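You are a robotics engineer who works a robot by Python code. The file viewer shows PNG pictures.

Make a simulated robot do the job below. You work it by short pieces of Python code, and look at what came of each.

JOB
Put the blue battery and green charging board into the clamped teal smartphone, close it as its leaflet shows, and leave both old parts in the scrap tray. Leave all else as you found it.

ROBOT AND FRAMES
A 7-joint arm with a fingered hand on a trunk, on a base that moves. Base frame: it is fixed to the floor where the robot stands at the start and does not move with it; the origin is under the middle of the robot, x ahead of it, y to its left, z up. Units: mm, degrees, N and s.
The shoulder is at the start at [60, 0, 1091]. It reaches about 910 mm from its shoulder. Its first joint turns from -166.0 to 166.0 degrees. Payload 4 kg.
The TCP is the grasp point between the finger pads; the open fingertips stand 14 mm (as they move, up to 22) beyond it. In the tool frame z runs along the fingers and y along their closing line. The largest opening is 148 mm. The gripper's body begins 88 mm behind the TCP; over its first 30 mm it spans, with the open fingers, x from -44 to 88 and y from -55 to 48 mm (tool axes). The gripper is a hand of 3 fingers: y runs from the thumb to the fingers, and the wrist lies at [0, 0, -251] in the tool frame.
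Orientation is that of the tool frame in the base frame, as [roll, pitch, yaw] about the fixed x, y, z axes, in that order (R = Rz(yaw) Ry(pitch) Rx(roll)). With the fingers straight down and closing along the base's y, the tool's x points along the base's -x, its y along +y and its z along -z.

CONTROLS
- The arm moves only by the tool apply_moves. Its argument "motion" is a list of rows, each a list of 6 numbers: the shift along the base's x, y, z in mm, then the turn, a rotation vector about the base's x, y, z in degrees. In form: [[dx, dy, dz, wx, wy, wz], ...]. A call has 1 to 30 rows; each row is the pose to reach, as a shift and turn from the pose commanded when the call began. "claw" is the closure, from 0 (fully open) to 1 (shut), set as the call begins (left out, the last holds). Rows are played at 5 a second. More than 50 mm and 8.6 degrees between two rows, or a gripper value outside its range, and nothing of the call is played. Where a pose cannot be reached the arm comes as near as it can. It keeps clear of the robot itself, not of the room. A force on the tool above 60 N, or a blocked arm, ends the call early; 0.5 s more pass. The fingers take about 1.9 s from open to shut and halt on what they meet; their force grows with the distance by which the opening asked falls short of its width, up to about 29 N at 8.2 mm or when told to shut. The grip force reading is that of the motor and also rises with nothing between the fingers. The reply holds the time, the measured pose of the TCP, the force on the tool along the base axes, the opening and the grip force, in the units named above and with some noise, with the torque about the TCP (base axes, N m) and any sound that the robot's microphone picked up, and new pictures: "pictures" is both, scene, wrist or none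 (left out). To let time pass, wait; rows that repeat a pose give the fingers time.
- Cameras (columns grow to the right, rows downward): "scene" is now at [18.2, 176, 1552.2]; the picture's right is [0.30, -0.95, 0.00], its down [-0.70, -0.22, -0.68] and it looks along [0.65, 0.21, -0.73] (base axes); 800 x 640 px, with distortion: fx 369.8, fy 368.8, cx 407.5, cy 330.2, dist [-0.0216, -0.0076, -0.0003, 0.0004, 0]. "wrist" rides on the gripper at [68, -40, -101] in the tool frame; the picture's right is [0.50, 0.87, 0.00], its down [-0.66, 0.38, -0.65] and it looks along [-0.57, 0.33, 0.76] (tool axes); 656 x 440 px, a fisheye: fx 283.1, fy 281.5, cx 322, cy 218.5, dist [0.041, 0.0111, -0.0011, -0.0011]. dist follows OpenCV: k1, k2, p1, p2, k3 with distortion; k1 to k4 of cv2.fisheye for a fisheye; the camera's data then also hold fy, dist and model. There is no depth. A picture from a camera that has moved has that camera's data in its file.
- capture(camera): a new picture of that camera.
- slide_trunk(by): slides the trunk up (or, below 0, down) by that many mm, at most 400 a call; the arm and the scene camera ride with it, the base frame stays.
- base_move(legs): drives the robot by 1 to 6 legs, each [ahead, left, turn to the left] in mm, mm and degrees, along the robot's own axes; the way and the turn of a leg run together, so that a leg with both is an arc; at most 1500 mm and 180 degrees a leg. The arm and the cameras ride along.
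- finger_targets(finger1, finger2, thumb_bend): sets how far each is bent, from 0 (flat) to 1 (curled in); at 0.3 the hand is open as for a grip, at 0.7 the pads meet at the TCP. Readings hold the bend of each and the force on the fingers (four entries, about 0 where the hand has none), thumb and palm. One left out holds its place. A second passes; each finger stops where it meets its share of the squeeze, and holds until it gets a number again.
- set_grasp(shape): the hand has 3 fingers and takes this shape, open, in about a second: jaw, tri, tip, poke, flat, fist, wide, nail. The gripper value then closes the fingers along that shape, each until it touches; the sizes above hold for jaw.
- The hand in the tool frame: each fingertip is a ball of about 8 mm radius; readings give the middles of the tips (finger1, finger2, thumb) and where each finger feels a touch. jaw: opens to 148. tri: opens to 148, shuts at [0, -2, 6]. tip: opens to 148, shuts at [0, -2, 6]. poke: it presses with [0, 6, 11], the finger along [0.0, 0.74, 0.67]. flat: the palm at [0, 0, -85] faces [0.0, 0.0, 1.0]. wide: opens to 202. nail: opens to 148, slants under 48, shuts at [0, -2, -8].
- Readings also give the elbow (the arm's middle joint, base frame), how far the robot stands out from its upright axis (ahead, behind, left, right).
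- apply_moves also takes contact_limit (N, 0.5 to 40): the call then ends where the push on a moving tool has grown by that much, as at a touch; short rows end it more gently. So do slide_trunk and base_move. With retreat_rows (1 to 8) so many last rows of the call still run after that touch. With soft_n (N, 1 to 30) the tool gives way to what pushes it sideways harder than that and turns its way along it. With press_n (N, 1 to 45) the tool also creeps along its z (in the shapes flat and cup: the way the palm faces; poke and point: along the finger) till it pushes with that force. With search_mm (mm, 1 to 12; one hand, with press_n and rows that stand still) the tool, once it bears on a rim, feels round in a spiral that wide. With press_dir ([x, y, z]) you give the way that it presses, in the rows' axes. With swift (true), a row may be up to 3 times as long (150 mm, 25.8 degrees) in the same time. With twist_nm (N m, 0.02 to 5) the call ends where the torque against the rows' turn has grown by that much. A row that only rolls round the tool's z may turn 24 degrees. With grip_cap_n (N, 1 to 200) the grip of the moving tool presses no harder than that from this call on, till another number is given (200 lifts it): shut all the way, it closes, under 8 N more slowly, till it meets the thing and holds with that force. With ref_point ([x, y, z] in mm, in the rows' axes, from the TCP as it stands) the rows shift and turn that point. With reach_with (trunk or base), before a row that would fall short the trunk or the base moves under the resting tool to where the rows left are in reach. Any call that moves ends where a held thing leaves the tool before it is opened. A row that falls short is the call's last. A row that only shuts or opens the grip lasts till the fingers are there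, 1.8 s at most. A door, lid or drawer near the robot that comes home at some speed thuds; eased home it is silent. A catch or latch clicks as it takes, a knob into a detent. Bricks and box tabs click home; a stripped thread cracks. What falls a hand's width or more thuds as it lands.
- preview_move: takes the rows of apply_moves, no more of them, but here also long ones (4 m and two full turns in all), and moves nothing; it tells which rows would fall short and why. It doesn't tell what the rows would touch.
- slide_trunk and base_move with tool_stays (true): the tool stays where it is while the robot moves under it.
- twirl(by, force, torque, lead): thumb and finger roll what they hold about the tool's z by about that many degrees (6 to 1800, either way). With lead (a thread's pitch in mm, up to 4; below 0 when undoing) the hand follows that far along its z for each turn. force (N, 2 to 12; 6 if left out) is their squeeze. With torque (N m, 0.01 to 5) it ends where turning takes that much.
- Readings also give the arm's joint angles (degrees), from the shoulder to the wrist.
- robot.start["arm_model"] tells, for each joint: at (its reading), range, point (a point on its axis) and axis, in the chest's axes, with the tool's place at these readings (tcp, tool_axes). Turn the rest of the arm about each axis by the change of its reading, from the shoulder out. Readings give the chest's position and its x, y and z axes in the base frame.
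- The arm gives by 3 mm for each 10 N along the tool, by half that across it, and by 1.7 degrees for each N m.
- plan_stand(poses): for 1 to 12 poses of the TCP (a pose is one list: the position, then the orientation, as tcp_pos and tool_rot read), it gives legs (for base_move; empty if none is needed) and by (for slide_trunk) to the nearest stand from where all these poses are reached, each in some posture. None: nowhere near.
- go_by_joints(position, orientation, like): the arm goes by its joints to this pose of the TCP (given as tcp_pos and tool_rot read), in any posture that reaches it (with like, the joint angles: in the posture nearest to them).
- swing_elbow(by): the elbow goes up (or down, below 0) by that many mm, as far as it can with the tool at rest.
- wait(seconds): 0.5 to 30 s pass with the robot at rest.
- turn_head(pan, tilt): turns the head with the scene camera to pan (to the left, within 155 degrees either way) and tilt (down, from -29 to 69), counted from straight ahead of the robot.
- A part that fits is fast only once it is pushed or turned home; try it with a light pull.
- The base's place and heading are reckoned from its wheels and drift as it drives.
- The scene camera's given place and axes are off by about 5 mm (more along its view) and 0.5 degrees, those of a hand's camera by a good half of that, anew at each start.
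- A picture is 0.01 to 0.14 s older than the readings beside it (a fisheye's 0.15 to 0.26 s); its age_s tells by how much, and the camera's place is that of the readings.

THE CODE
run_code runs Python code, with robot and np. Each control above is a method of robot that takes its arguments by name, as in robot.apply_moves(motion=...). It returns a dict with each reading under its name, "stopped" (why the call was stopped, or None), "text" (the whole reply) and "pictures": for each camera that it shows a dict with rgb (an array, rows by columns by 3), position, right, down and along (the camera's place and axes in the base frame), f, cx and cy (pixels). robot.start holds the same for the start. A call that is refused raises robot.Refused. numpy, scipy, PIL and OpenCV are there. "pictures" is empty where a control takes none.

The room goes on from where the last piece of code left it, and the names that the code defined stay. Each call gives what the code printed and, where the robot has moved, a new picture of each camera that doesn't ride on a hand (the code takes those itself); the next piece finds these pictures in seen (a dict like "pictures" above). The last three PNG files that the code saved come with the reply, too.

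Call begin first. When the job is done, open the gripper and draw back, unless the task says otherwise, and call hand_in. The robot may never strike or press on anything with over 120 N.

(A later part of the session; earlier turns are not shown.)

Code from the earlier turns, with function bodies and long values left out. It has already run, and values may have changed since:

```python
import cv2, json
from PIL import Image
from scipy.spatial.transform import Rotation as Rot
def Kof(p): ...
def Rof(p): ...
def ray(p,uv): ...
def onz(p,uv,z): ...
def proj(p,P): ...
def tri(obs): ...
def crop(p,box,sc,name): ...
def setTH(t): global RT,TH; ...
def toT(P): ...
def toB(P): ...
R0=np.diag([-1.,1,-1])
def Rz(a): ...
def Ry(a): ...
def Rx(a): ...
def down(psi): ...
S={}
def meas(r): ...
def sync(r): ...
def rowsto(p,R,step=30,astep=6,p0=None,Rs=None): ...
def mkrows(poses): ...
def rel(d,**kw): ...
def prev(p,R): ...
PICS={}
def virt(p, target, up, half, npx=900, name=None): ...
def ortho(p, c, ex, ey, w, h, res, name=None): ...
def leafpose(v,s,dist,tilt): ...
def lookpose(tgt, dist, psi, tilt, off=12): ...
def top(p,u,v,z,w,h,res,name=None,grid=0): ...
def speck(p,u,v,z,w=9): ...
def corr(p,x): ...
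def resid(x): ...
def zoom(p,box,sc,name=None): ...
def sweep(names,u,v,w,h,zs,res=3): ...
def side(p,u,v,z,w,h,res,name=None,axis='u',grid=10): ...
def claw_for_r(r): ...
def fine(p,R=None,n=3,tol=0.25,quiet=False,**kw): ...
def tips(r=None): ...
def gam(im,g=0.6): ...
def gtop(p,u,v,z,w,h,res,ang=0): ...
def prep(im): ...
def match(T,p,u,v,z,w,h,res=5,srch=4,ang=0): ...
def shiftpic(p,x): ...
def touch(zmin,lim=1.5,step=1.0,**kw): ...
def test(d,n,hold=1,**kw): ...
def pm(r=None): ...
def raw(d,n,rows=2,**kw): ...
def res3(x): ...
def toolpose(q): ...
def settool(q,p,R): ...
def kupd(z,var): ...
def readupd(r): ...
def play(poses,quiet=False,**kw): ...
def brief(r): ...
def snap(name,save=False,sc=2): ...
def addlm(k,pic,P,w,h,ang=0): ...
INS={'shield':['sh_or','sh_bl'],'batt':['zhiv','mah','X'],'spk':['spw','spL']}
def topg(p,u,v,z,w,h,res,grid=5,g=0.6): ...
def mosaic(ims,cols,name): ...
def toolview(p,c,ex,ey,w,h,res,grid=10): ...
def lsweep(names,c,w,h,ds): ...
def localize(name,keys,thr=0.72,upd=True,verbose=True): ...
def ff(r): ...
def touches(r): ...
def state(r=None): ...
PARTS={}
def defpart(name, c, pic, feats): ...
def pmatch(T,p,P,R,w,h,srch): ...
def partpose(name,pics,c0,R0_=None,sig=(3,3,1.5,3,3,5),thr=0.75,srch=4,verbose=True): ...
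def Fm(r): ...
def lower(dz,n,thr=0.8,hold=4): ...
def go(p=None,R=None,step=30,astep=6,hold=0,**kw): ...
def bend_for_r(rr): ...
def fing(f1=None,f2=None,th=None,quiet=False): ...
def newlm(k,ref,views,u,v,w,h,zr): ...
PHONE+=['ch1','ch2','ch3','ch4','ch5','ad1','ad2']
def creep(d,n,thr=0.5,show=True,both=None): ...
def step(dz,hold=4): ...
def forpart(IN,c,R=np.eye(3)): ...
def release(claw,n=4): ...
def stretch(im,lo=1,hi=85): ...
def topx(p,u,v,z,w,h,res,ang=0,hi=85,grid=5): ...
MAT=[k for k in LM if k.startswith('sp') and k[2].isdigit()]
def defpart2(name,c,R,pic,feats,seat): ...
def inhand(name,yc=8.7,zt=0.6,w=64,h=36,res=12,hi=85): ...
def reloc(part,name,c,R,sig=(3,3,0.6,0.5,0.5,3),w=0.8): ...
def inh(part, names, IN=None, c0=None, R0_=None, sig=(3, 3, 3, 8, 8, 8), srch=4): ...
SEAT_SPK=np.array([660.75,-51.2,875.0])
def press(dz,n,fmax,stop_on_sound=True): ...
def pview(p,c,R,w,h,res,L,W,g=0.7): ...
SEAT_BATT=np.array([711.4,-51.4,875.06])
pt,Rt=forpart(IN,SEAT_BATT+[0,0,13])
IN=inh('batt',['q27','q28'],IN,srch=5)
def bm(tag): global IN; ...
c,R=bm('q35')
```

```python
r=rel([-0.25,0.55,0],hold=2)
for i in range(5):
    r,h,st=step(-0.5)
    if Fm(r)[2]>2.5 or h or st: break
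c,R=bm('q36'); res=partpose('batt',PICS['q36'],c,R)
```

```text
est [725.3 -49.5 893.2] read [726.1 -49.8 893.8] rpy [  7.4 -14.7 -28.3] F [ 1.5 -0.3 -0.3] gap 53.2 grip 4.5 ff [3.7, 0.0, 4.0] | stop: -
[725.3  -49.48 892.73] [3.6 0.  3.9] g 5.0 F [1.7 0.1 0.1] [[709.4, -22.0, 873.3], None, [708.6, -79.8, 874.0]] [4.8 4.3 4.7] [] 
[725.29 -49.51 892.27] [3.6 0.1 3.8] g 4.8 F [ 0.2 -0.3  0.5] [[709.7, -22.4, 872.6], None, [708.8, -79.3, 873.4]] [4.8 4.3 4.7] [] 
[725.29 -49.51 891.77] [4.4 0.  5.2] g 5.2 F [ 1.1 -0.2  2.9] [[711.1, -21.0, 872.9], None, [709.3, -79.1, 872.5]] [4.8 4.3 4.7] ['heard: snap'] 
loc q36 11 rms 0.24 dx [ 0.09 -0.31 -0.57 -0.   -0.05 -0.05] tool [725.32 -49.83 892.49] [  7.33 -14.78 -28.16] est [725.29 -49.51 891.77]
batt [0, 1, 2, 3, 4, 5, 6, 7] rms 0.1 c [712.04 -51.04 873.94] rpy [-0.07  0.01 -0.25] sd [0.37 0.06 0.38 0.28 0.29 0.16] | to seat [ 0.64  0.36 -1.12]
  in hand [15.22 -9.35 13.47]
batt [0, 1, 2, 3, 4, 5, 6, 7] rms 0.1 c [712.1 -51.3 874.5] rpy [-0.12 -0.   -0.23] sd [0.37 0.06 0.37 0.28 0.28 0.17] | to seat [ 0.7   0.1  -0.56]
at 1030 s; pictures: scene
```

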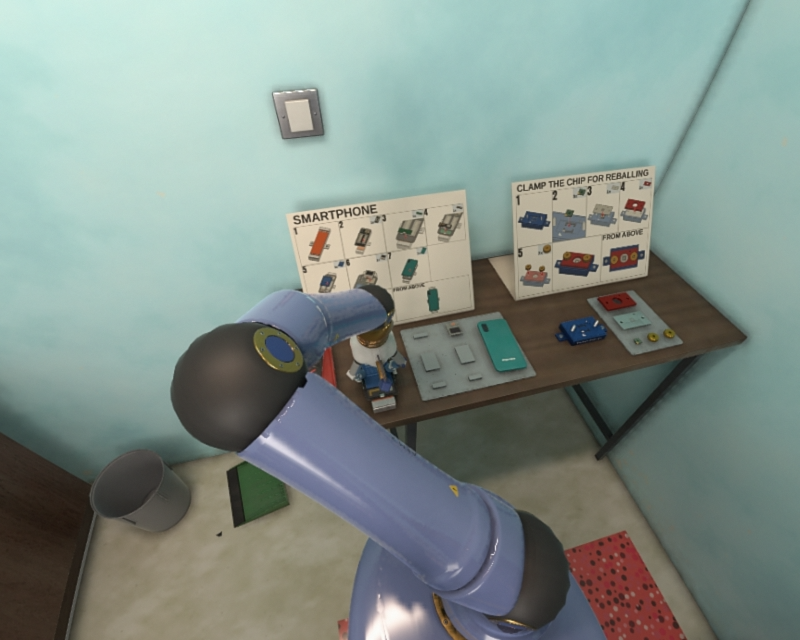

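```python
r,h,st=step(0.7)
r,h,st=step(0.7)
r=release(claw_for_r(41))
r=rel([0,0,12],step=4)
r=go([740,-51.4,912],down(-30),step=8,astep=3,hold=2)
snap('q37',True); localize('q37',PHONE+INS['spk'])
res=partpose('batt',PICS['q37'],SEAT_BATT)
res=partpose('spk',PICS['q37'],SEAT_SPK)
mosaic([topg(PICS[n],725,-51,875,90,120,7,g=0.7) for n in ('q37','b2')],2,'t.png')
```

```text
[725.3  -49.6  892.61] [4.  0.1 4.7] g 5.1 F [0.5 0.  1.1] [[710.8, -21.8, 874.0], None, [710.3, -79.6, 872.9]] [4.8 4.3 4.7] [] 
[725.3  -49.6  893.31] [3.4 0.1 4.4] g 5.3 F [ 2.  -0.8 -1.3] [[710.8, -22.3, 873.7], None, [709.7, -79.7, 875.1]] [4.8 4.3 6.4] [] 
est [725.3 -49.6 893.3] read [726.2 -49.  891.8] rpy [  7.5 -14.7 -28.2] F [0.2 0.3 0.7] gap 65.8 grip 0.0 ff [0.2, 0.0, 0.0] | stop: -
 tips [[704.4, -14.9, 880.3], [765.9, -47.8, 899.2], [708.9, -86.0, 882.5]] 
 touch None tool tips [[37.0, 20.1, 6.3], [-35.3, 20.2, 5.8], [0.1, -40.9, 6.0]]
est [725.3 -49.6 905.3] read [725.1 -50.  905.2] rpy [  7.5 -14.7 -28.2] F [-0.4  0.7 -0.4] gap 65.2 grip 0.0 ff [0.0, 0.0, 0.0] | stop: -
est [739.9 -51.3 911.9] read [739.3 -50.7 911.2] rpy [ -0.2   0.  -29.9] F [ 0.1  0.1 -0.1] gap 65.1 grip 0.1 ff [0.0, 0.0, 0.0] | stop: -
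loc q37 18 rms 0.13 dx [ 0.7   0.   -0.5   0.01 -0.01  0.  ] tool [739.91 -51.77 911.76] [ -0.04  -0.2  -29.76] est [739.95 -51.35 911.93]
batt [0, 1, 2, 3, 4, 5, 6, 7, 8, 9] rms 0.07 c [711.67 -51.31 874.54] rpy [ 0.3   0.18 -0.23] sd [0.15 0.05 0.4  0.51 0.51 0.15] | to seat [ 0.27  0.09 -0.52]
spk [0, 1, 2, 3, 4, 5, 6, 7] rms 0.84 c [660.64 -51.15 874.79] rpy [-0.87 -1.25 -0.39] sd [0.04 0.06 0.26 1.09 2.15 0.13] | to seat [-0.11  0.05 -0.21]
at 1040 s; pictures: scene, q37.png, t.png
```

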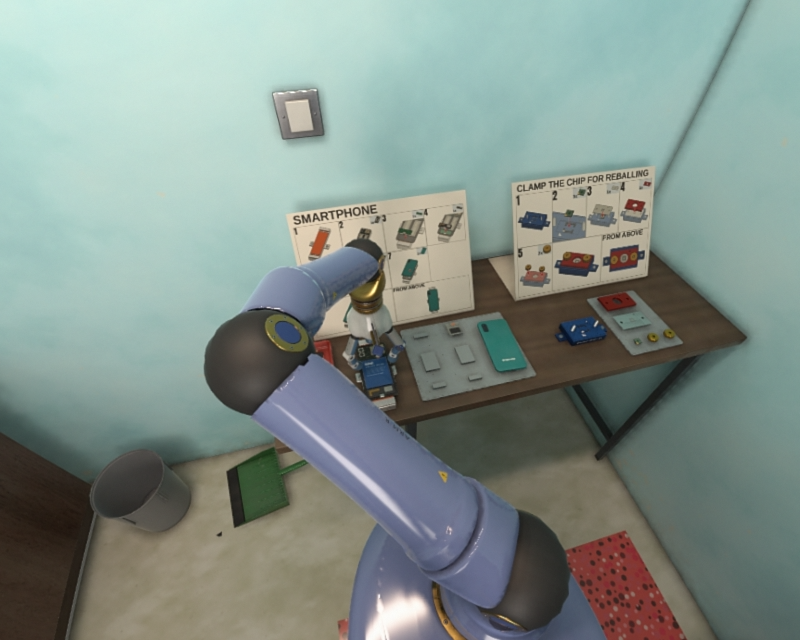

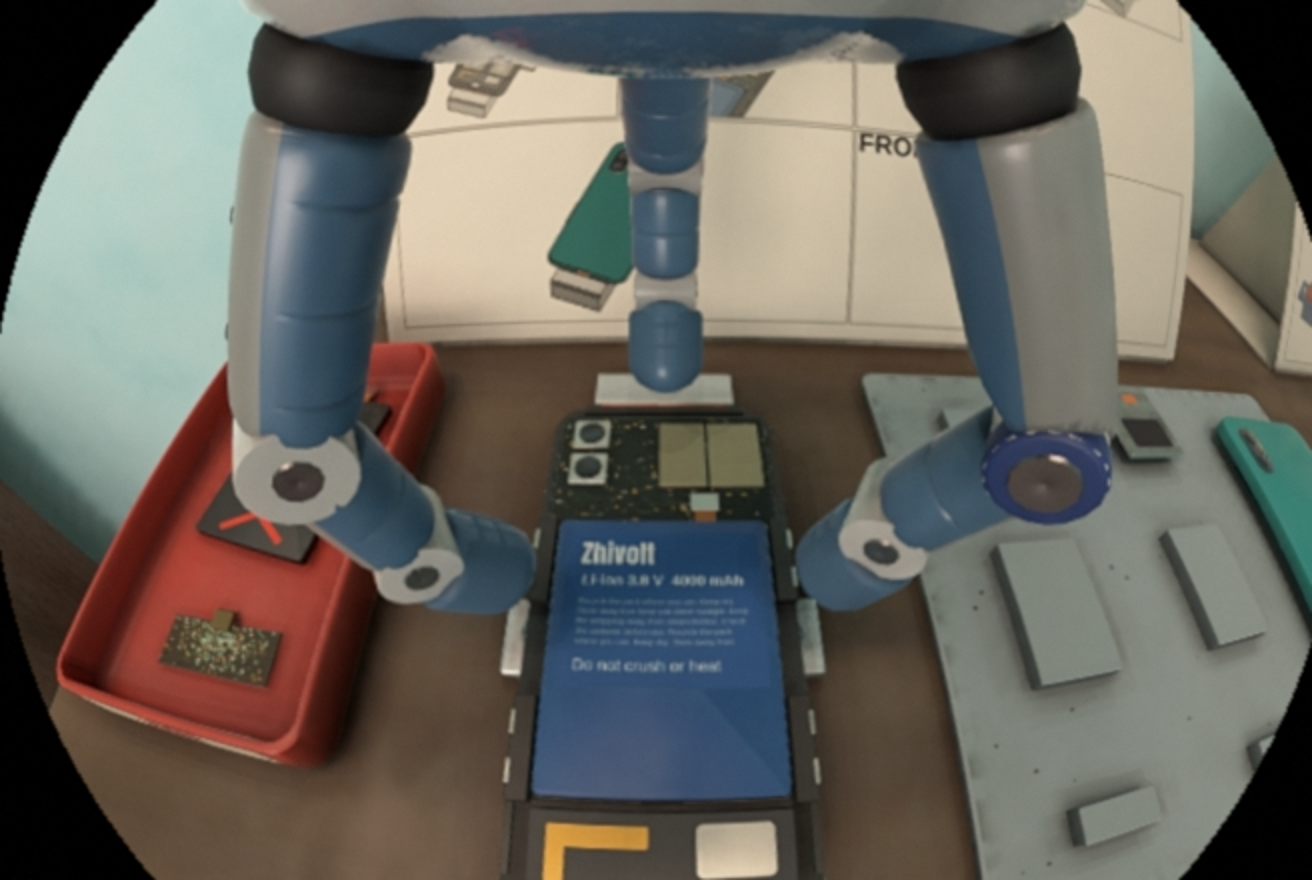

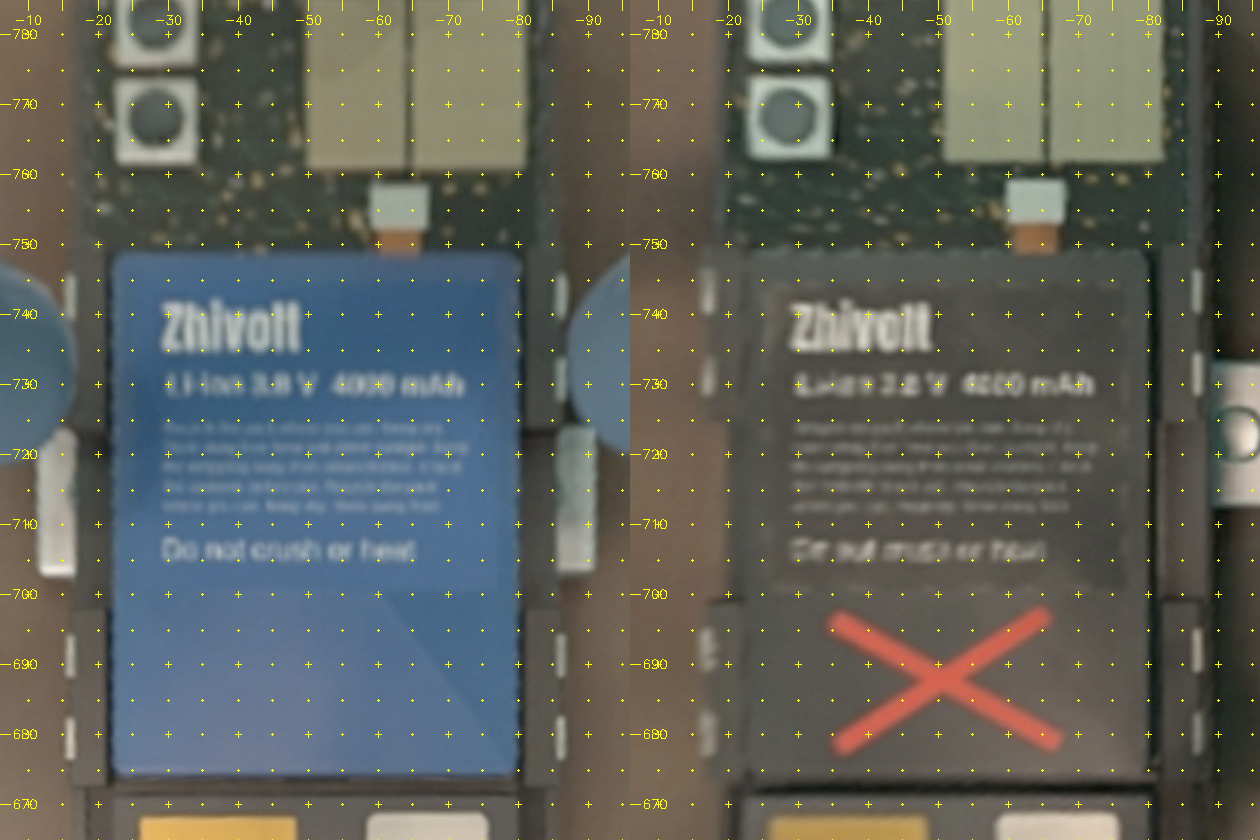

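```python
r=robot.set_grasp(shape='nail'); S['r']=r
r=go(claw=claw_for_r(31.5),grip_cap_n=7,hold=8); state(r)
r=go([790,-264.5,905],down(-50),step=20,astep=5,hold=2)
snap('h0',False); localize('h0',MAT,thr=0.65)
r=go([800,-264.5,890],down(-90),step=10,astep=5,hold=2)
snap('h1',True); localize('h1',MAT,thr=0.65)
for n in ('h0','h1'): res=partpose('shield',PICS[n],(803.5,-264.5,863),Rz(180))
res=partpose('shield',[PICS['h0'],PICS['h1']],(803.5,-264.5,863),Rz(180))
print(PARTS['shield']['c'])
```

```text
est [739.9 -51.5 911.9] read [739.5 -50.7 911.2] rpy [ -0.1  -0.1 -29.9] F [ 0.   0.1 -0.1] gap 47.9 grip 0.1 ff [0.0, 0.0, 0.0] | stop: -
 tips [[724.7, -24.6, 919.9], [770.7, -51.2, 920.1], [725.1, -78.6, 920.0]] 
 touch None tool tips [[26.6, 15.8, -8.1], [-26.5, 15.6, -8.2], [-0.6, -30.9, -8.1]]
est [ 789.9 -264.3  904.3] read [ 789.8 -264.   903.6] rpy [ -0.2   0.2 -50. ] F [ 0.  -0.2 -0.1] gap 47.9 grip 0.1 ff [0.0, 0.1, 0.0] | stop: -
loc h0 5 rms 0.23 dx [-0.01 -0.   -0.53  0.01  0.01  0.04] tool [ 789.55 -264.25  904.51] [ -0.18   0.06 -50.09] est [ 789.89 -264.27  904.31]
est [ 800.1 -264.4  890. ] read [ 800.2 -264.1  890.1] rpy [  0.1  -0.2 -90.1] F [-0.2  0.2  0.2] gap 47.9 grip 0.0 ff [0.1, 0.1, 0.1] | stop: -
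loc h1 3 rms 0.21 dx [-0.59 -0.34 -0.25 -0.01  0.03 -0.08] tool [ 798.99 -264.87  890.42] [ -0.04  -0.12 -90.02] est [ 800.06 -264.41  890.03]
shield [0, 1, 2, 3, 4, 5, 6] rms 0.09 c [ 801.42 -264.95  864.07] rpy [  -0.01   -0.25 -179.89] sd [0.36 0.13 0.6  0.74 0.54 0.22] | to seat [  31.17 -199.4   -10.95]
shield [0, 1, 2, 3, 4, 5, 6] rms 0.06 c [ 801.86 -264.56  864.  ] rpy [  0.24  -0.01 179.95] sd [0.17 0.26 0.5  0.57 0.5  0.21] | to seat [  31.61 -199.01  -11.02]
shield [0, 1, 2, 3, 4, 5, 6, 0, 1, 2, 3, 4, 5, 6] rms 0.16 c [ 802.16 -265.14  862.93] rpy [   0.82    0.42 -179.99] sd [0.09 0.07 0.16 0.44 0.34 0.17] | to seat [  31.91 -199.59  -12.09]
[770.25 -65.55 875.02]
at 1051 s; pictures: scene, h1.png
```

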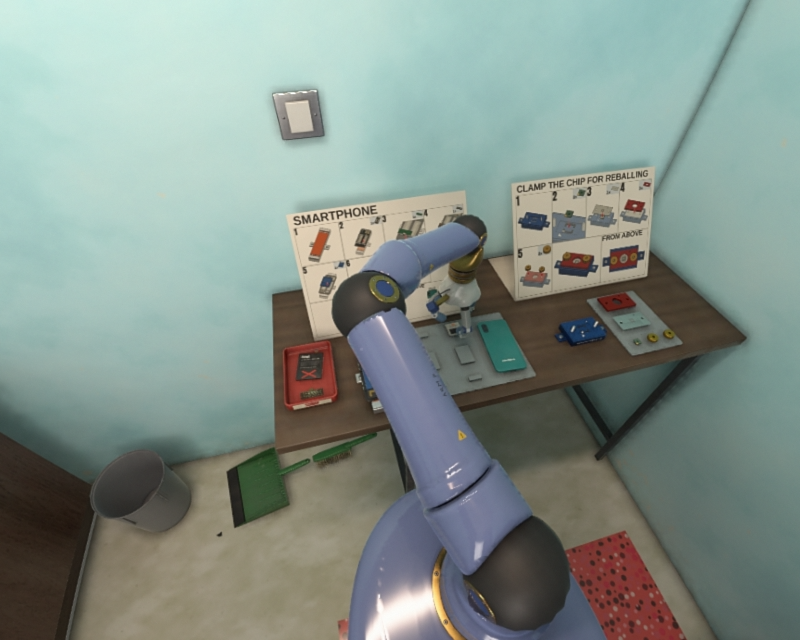

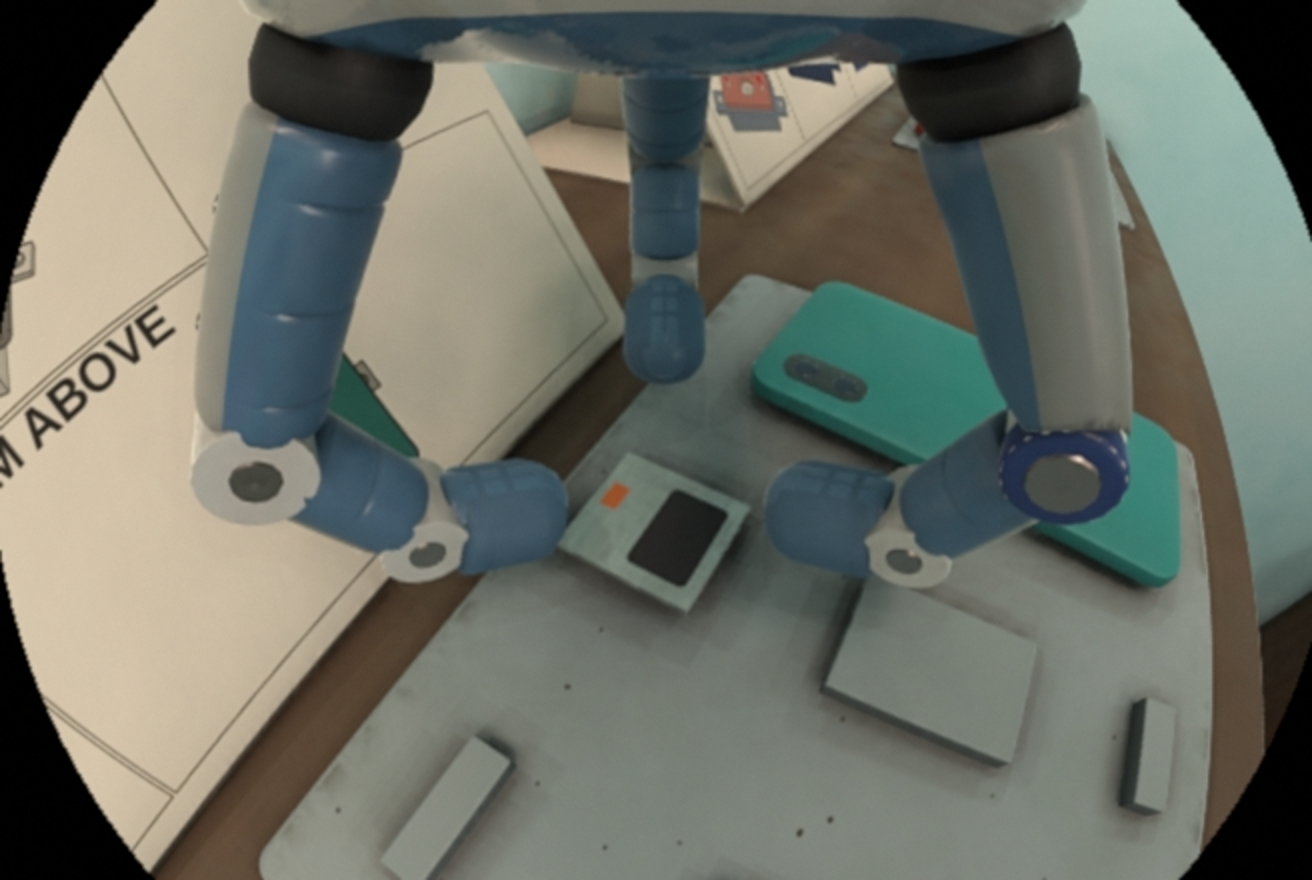

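```python
SH0=(np.array([802.16,-265.12,862.9]),Rz(180))
def reloc2(part,name,c,R,w=0.8,sz=0.15):
    q=settool(PICS[name],S['p'],S['R']); res=partpose(part,q,c,R,sig=(3,3,sz,0.5,0.5,3))
    if res is None: return None
    d=(np.array(c)-res[0]); d[2]=0; S['p']=S['p']+w*d; print(' shift',d.round(2),S['p'].round(2))
tg=SH0[0]+[-1.0,0,-2.4]
r=go(tg+[0,0,7],down(-90),step=6,hold=2)
snap('h2'); localize('h2',MAT,thr=0.65); reloc2('shield','h2',*SH0)
r=go(tg+[0,0,3],down(-90),step=3,hold=1)
r=creep([0,0,-1.0],3,thr=0.35)
snap('h3'); reloc2('shield','h3',*SH0)
r=go(tg,hold=1)
r=go(claw=0.92,grip_cap_n=5,hold=10); state(r)
r=robot.wait(seconds=1); S['r']=r; brief(r); state(r)
snap('h4',True); IN=inh('shield',['h4'],None,*SH0)
```

```text
est [ 801.2 -265.1  867.5] read [ 801.4 -265.1  867.6] rpy [ -0.    0.4 -90. ] F [-0.3 -0.  -0.3] gap 47.9 grip 0.0 ff [0.1, 0.1, 0.0] | stop: -
loc h2 2 rms 0.03 dx [-0.81 -0.4   0.02 -0.02  0.03 -0.03] tool [ 800.98 -266.    867.43] [  0.05   0.48 -90.01] est [ 801.18 -265.12  867.51]
shield [0, 1, 2, 3, 4, 5, 6] rms 0.18 c [ 802.34 -264.43  863.2 ] rpy [   0.34    0.31 -179.92] sd [0.17 0.24 0.39 0.4  0.38 0.22] | to seat [  32.09 -198.88  -11.82]
 shift [-0.18 -0.69  0.  ] [ 800.96 -266.04  867.48]
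est [ 801.2 -265.   863.5] read [ 802.4 -263.6  863. ] rpy [  0.   -0.1 -90. ] F [0.2 0.1 0.6] gap 47.9 grip 0.1 ff [0.0, 0.0, 0.0] | stop: -
[ 801.24 -264.96  862.42] [0.1 0.  0. ] [0.  0.4 0.2] None 
[ 801.24 -264.96  861.42] [0. 0. 0.] [-0.2 -0.4  0.3] None 
[ 801.25 -264.91  860.45] [0.1 0.1 0. ] [-0.1 -0.3 -0.2] None 
shield [0, 1, 2, 3, 4, 5, 6] rms 0.14 c [ 802.59 -265.36  863.35] rpy [   0.39    0.29 -179.84] sd [0.2  0.3  0.43 0.38 0.37 0.22] | to seat [  32.34 -199.81  -11.67]
 shift [-0.43  0.24  0.  ] [ 800.91 -264.72  860.45]
est [ 801.2 -265.1  860.5] read [ 801.4 -264.1  860.9] rpy [  0.   -0.1 -90. ] F [-0.9  0.9  0.3] gap 47.9 grip 0.1 ff [0.0, 0.1, 0.0] | stop: -
est [ 801.2 -265.   860.5] read [ 802.6 -263.1  860.8] rpy [  0.   -0.1 -90. ] F [0.2 0.3 1.7] gap 34.1 grip 5.0 ff [7.8, 9.1, 2.4] | stop: -
 tips [[812.6, -241.5, 868.5], [812.2, -287.1, 869.0], [776.6, -264.6, 868.9]] 
 touch [[814.1, -246.8, 862.3], [814.0, -282.5, 862.6], [782.3, -262.0, 861.9]] tool tips [[23.5, 11.4, -8.0], [-22.1, 11.0, -8.5], [0.4, -24.6, -8.4]]
est [ 801.2 -265.   860.5] read [ 802.5 -263.2  860.9] rpy [  0.   -0.1 -90. ] F [0.2 0.1 1.6] gap 33.4 grip 5.3 ff [8.1, 9.3, 2.3] | stop: -
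 tips [[812.6, -241.5, 868.5], [813.0, -286.5, 867.9], [776.6, -264.6, 868.9]] 
 touch [[814.5, -247.0, 862.4], [813.3, -282.8, 862.7], [781.7, -262.5, 862.4]] tool tips [[23.5, 11.4, -8.0], [-21.5, 11.8, -7.4], [0.4, -24.6, -8.4]]
shield [0, 1, 2, 3, 4, 5, 6] rms 0.12 c [ 801.03 -264.23  863.69] rpy [  -0.44    0.02 -179.22] sd [0.19 0.3  0.44 0.45 0.43 0.25] | to seat [  30.78 -198.68  -11.33]
  in hand [ 0.76 -0.22 -3.2 ]
at 1062 s; pictures: scene, h4.png
```

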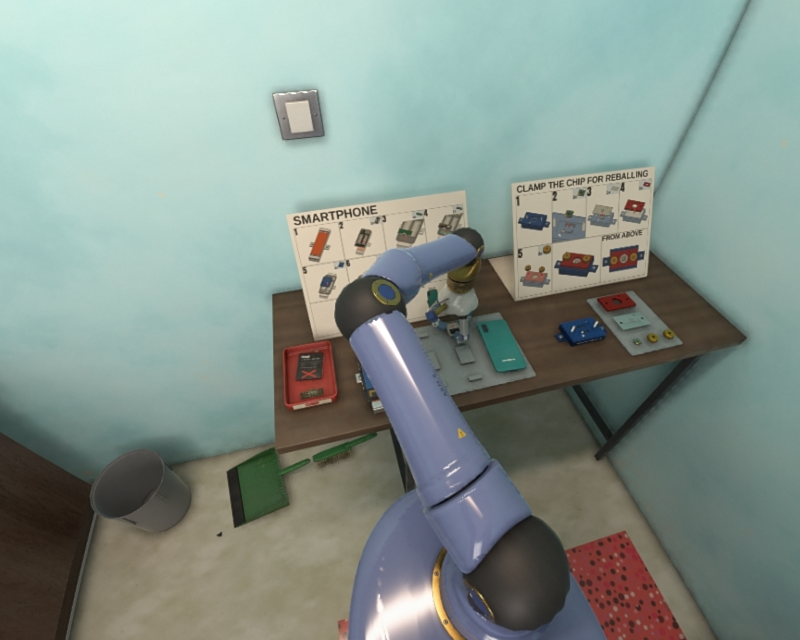

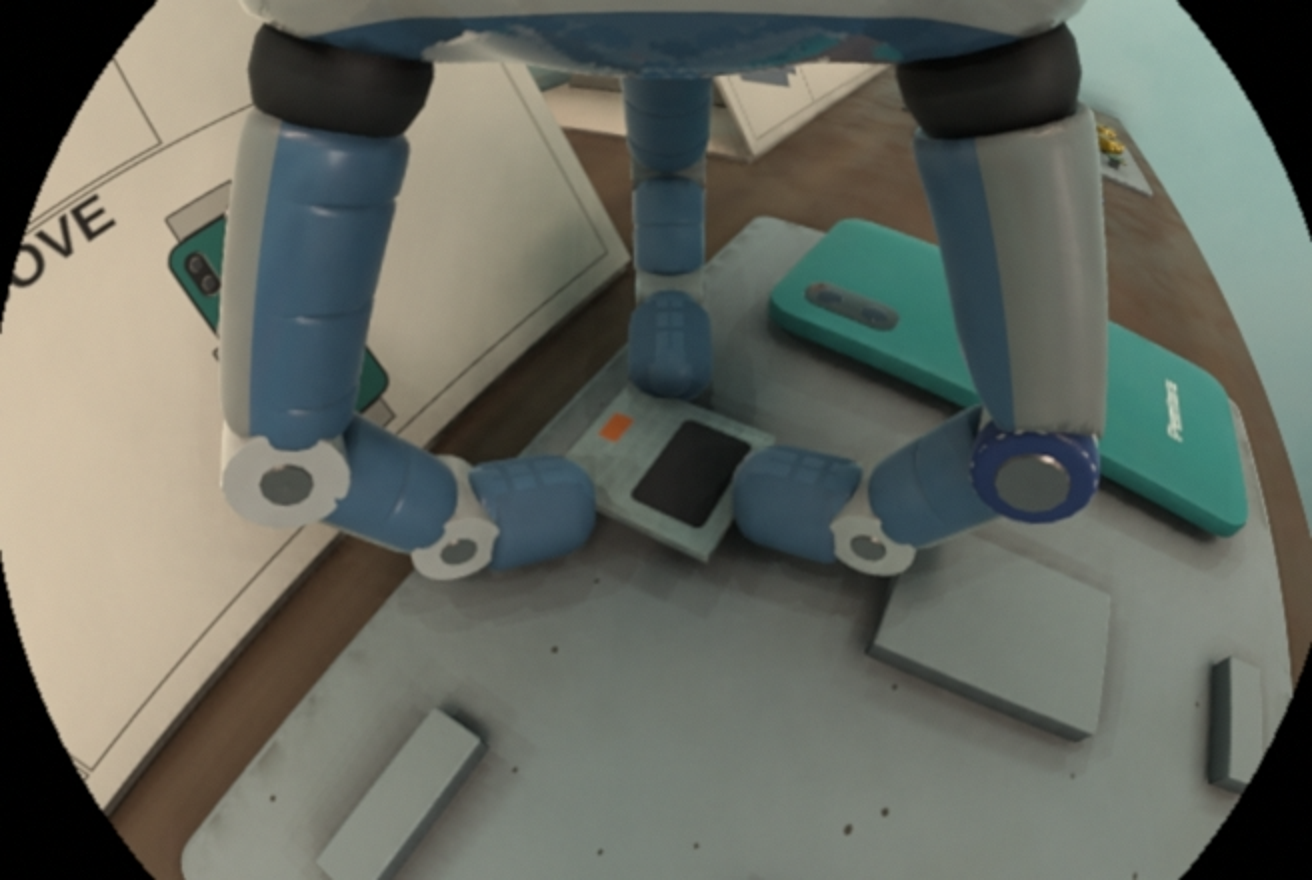

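```python
for dz in (1,2,5):
    r,h,st=step(dz)
snap('h5'); IN=inh('shield',['h5'],IN)
r=go([790,-255,892],step=8)
r=go([770,-170,893],down(-180),step=10,astep=5)
SEAT_SH=PARTS['shield']['c']
pt,Rt=forpart(IN,SEAT_SH+[0,0,14]); print(pt,Rot.from_matrix(Rt@R0.T).as_euler('xyz',degrees=True))
r=go(pt,Rt,step=10,astep=5,hold=2); print(r['joint angles'])
K=PHONE+INS['spk']
snap('h6',True); localize('h6',K); snap('h7'); localize('h7',K)
IN=inh('shield',['h6','h7'],IN)
```

```text
[ 801.3  -264.88  861.43] [ 8.1 10.3  2.5] g 4.6 F [-0.2  0.1  0. ] [[814.1, -247.4, 863.5], [812.8, -282.0, 862.9], [782.8, -264.3, 863.2]] [-8.  -6.7 -8.4] [] 
[ 801.39 -264.87  863.38] [5.3 0.  0.3] g 4.7 F [-0.   0.3  0.2] [[812.8, -250.8, 865.9], None, None] [-10.4  -8.8  -8.9] [] 
[ 801.47 -264.73  868.29] [10.4  0.1  0.9] g 5.0 F [-0.2  0.3 -0.4] [[809.2, -257.9, 871.3], None, [791.4, -259.1, 872.0]] [-10.3 -11.1  -9.4] [] 
partpose: too few
est [ 790.  -254.9  892.1] read [ 790.6 -253.8  892.7] rpy [  0.1  -0.1 -90. ] F [-0.8 -0.1  0.3] gap 9.0 grip 0.9 ff [6.1, 0.3, 0.3] | stop: -
est [ 770.4 -168.9  893. ] read [ 770.7 -168.1  893. ] rpy [  0.2   0.1 179.9] F [-0.2 -0.4  0.2] gap 8.7 grip 0.7 ff [5.7, 0.4, 0.3] | stop: -
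Traceback (most recent call last):
  File "code133", line 7, in <module>
    pt,Rt=forpart(IN,SEAT_SH+[0,0,14]); print(pt,Rot.from_matrix(Rt@R0.T).as_euler('xyz',degrees=True))
          ~~~~~~~^^^^^^^^^^^^^^^^^^^^^
  File "code74", line 7, in forpart
    Rt=R@IN[1].T
         ~~^^^
TypeError: 'NoneType' object is not subscriptable
at 1071 s; pictures: scene
```

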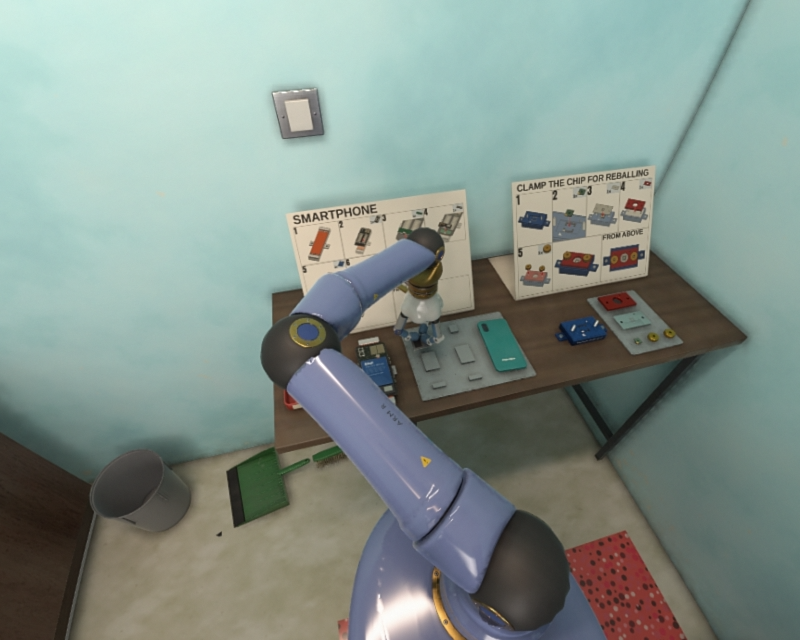

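```python
snap('h6',True); state(); print(S['r']['text'])
zoom(PICS['h5'],(0,0,656,440),2,'h5.png')
im=seen['scene']['rgb']; Image.fromarray(im[280:420,340:560]).resize((1320,840),Image.LANCZOS).save('sc.png')
```

```text
tips [[780.2, -175.4, 900.8], [761.5, -173.3, 902.9], [769.7, -157.0, 902.0]] 
 touch [[774.1, -175.8, 893.8], [768.4, -175.7, 894.4], None] tool tips [[9.8, 6.5, -7.8], [-8.9, 4.4, -9.9], [-0.7, -11.9, -9.0]]
time_s: 1071.8
tcp_pos: [776.8, 136.9, 893.0]
tool_rot: [179.8, -0.1, 22.3]
contact_force: [0.4, 0.5, 0.2]
mean force: [0.09, 0.39, -0.27]
wrist_torque: [0.0, -0.01, 0.02]
finger_gap: 8.7
grip_force: 0.4
shape: nail
bend: [0.73, 0.74, 0.61]
finger forces: [5.8, 0.3, 0.0, 0.0, 0.3, 0.0]
fingertips: [[9.8, 6.5, -7.8], [-8.9, 4.4, -9.9], [-0.7, -11.9, -9.0]]
touch: [[3.7, 6.9, -0.8], [-2.0, 6.8, -1.4], -]
joint angles: [-40.5, 71.0, -80.7, 94.8, 71.4, 79.5, 39.9]
elbow: [479.4, 259.6, 1191.4]
trunk travel left (down, up): [-522.0, 68.0]
robot x, y, heading: [250.8, -38.6, 23.4]
stands out: [651.0, 354.0, 321.0, 327.0]
chest position: [248.7, -39.8, 1085.5]
chest axes: [[0.9187, 0.3951, -0.0001], [-0.3951, 0.9187, -0.0001], [0.0001, 0.0001, 1.0]]
head pan, tilt: [-15.0, 48.1]
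at 1072 s; pictures: scene, h6.png, h5.png, sc.png
```

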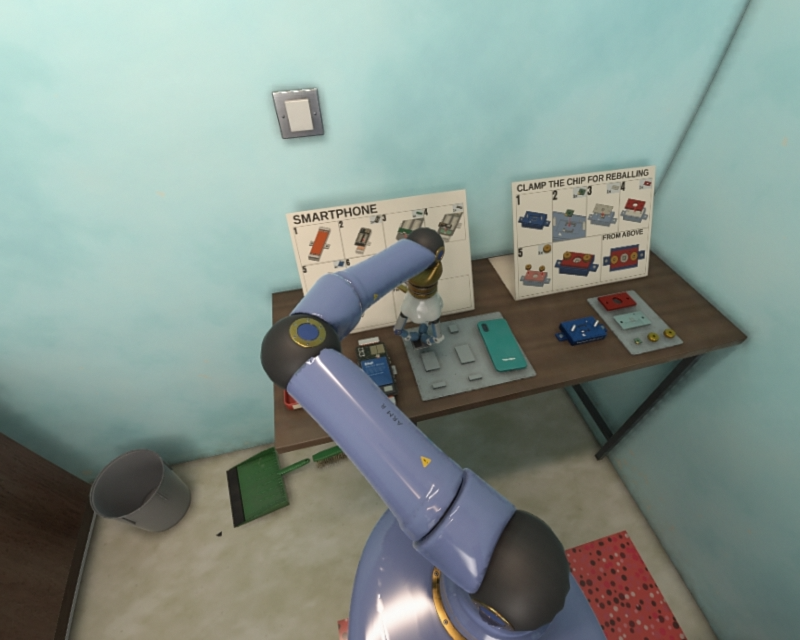

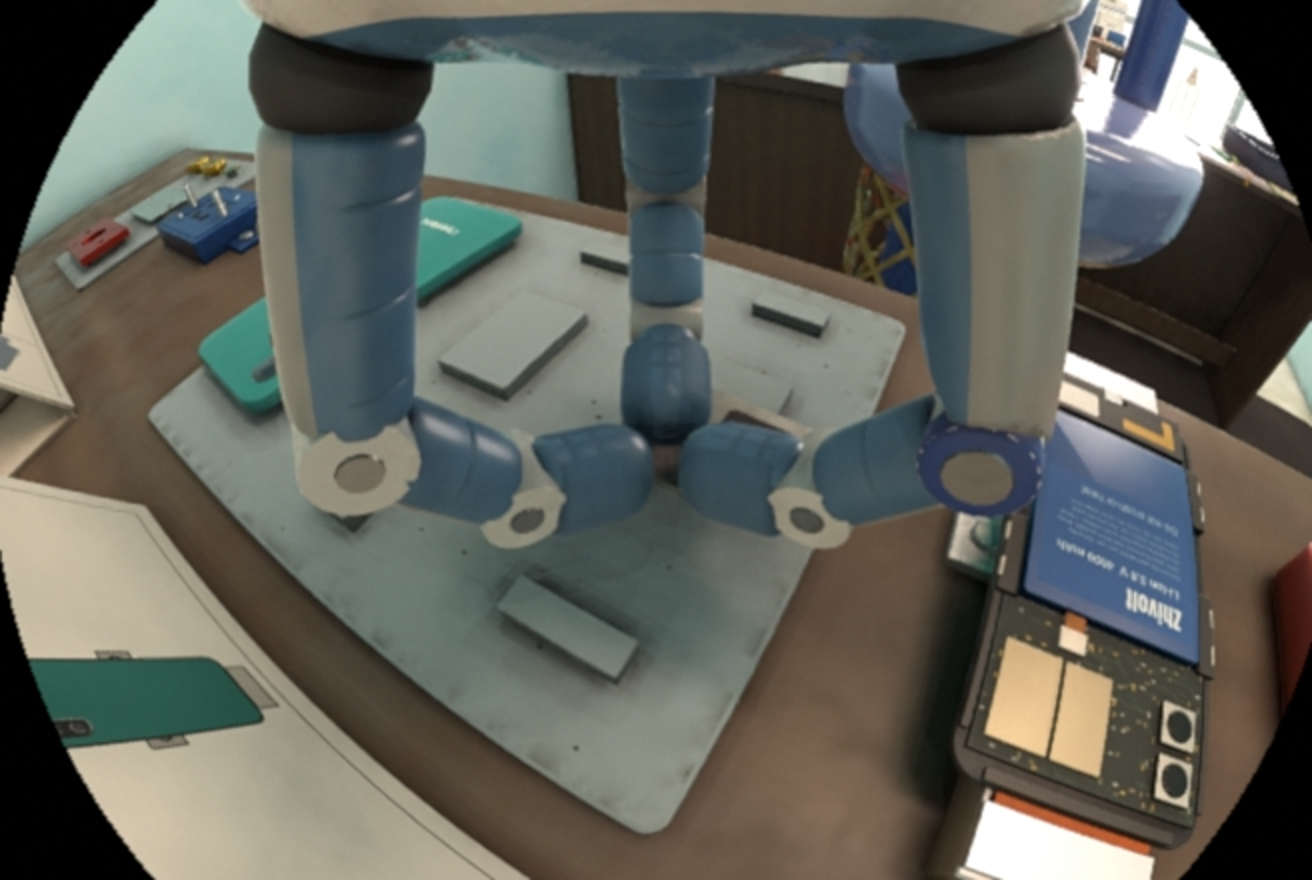

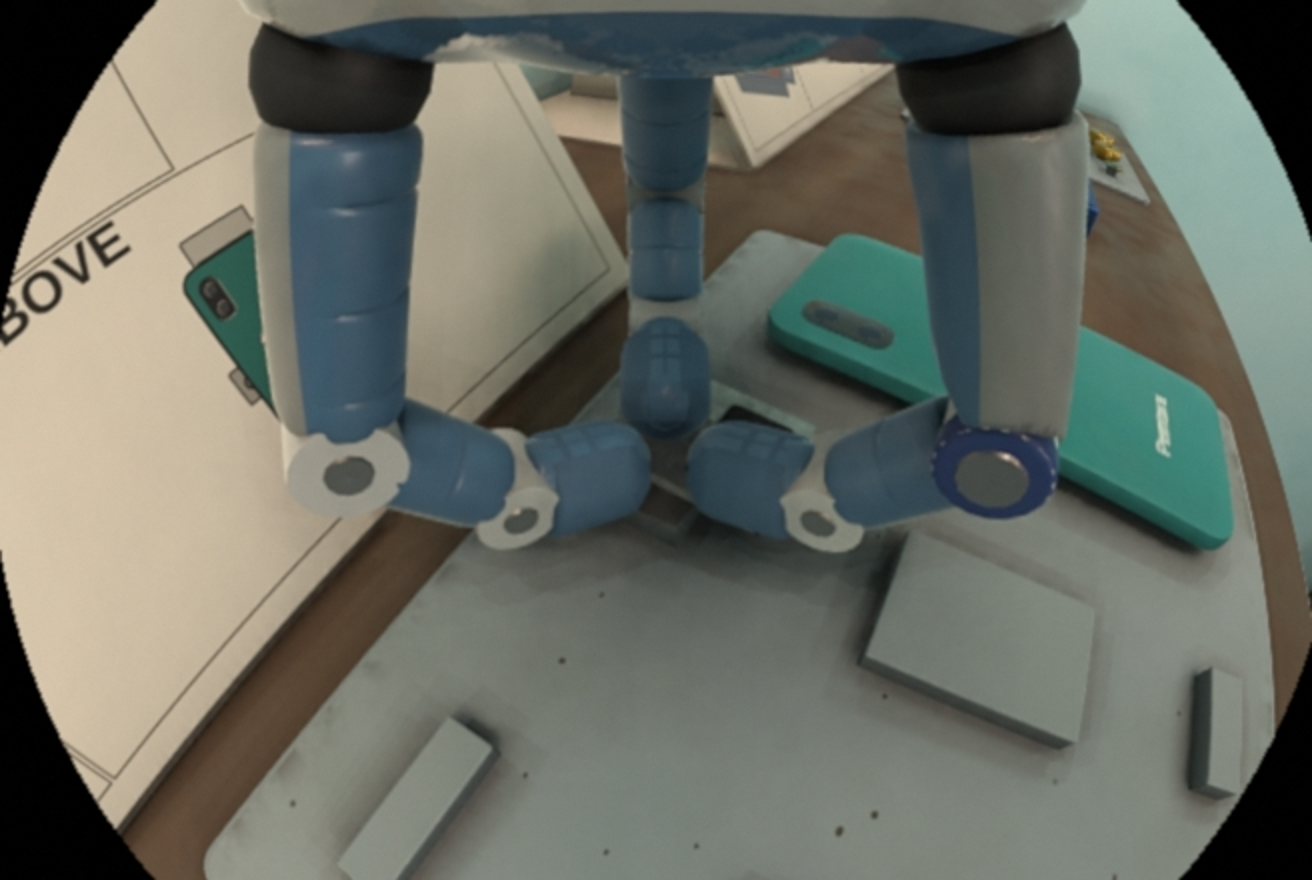

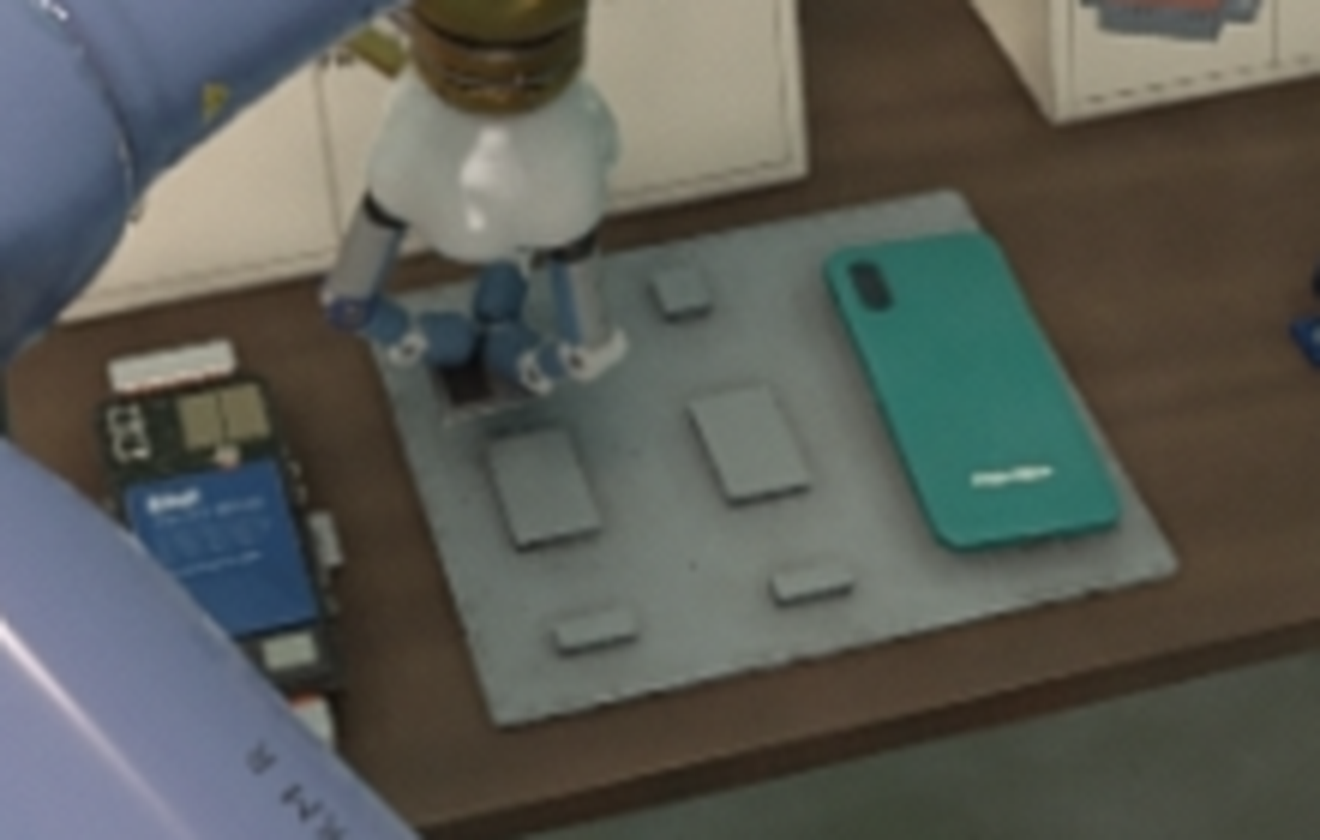

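```python
def toolview(name,xc,yc,zt,w,h,res,gain=1.6):
    p=PICS[name]; tp,tR=toolpose(p)
    c=tp+tR@np.array([xc,yc,zt]); ex=tR@np.array([-1,0,0]); ey=tR@np.array([0,1,0])
    im=ortho(p,c,ex,ey,w,h,res); im=gam(np.clip(im.astype(float)*gain,0,255).astype(np.uint8),0.8).copy()
    for x in np.arange(-40,41,5):
        X=int(round((w/2-(x-xc))*res)); 
        if x%10==0: cv2.putText(im,'%d'%x,(X-8,12),0,0.4,(255,0,255),1)
        for y in np.arange(-40,41,5):
            Y=int(round((h/2-(y-yc))*res)); cv2.drawMarker(im,(X,Y),(255,0,255),0,5,1)
            if x==0 and y%10==0: cv2.putText(im,'%d'%y,(2,Y+4),0,0.4,(255,0,255),1)
    return im
mosaic([toolview('h4',-8,-3,-2.4,70,60,9),toolview('h5',-8,-3,-1,70,60,9),toolview('h6',-8,-3,-1,70,60,9)],3,'t.png')
mosaic([gam(zoom(PICS[n],(230,150,400,280),5),0.6) for n in ('h5','h6')],2,'z.png')
print([(f[0],f[1],f[2]) for f in PARTS['shield']['f']])
```

```text
[(array([-14.15,   2.25,   0.  ]), 12, 9), (array([-0.45, 11.95,  0.  ]), 7, 7), (array([ -0.45, -12.05,   0.  ]), 7, 7), (array([14.25, 11.95,  0.  ]), 7, 7), (array([ 14.25, -12.05,   0.  ]), 7, 7), (array([-14.15,   6.05,   0.  ]), 6, 8), (array([-14.15,  -1.45,   0.  ]), 6, 8)]
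at 1072 s; pictures: t.png, z.png
```

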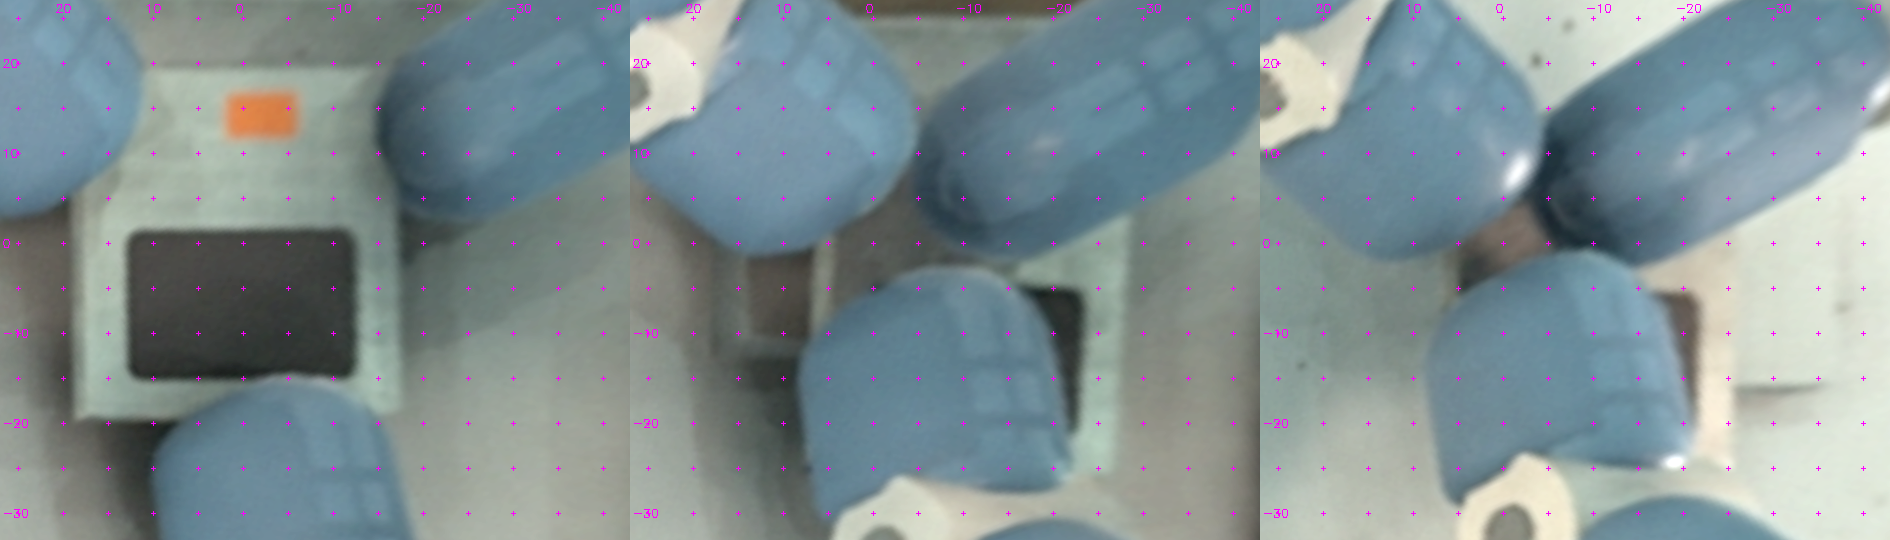

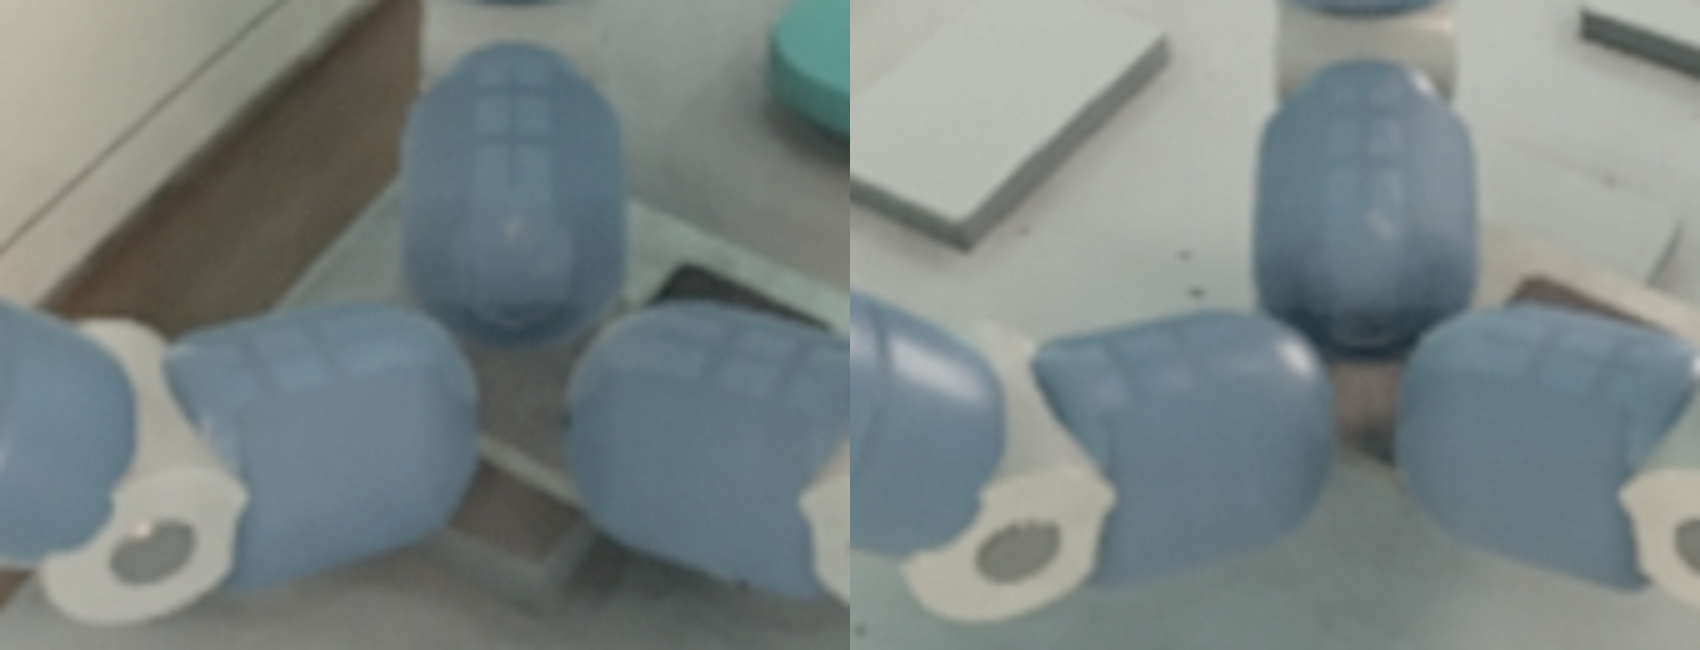

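```python
mosaic([topg(PICS['q37'],722,-220,860.4,150,80,6,g=0.8),topg(PICS['q27'],722,-220,860.4,150,80,6,g=0.8)],1,'t.png')
```

```text
at 1072 s; pictures: t.png
```

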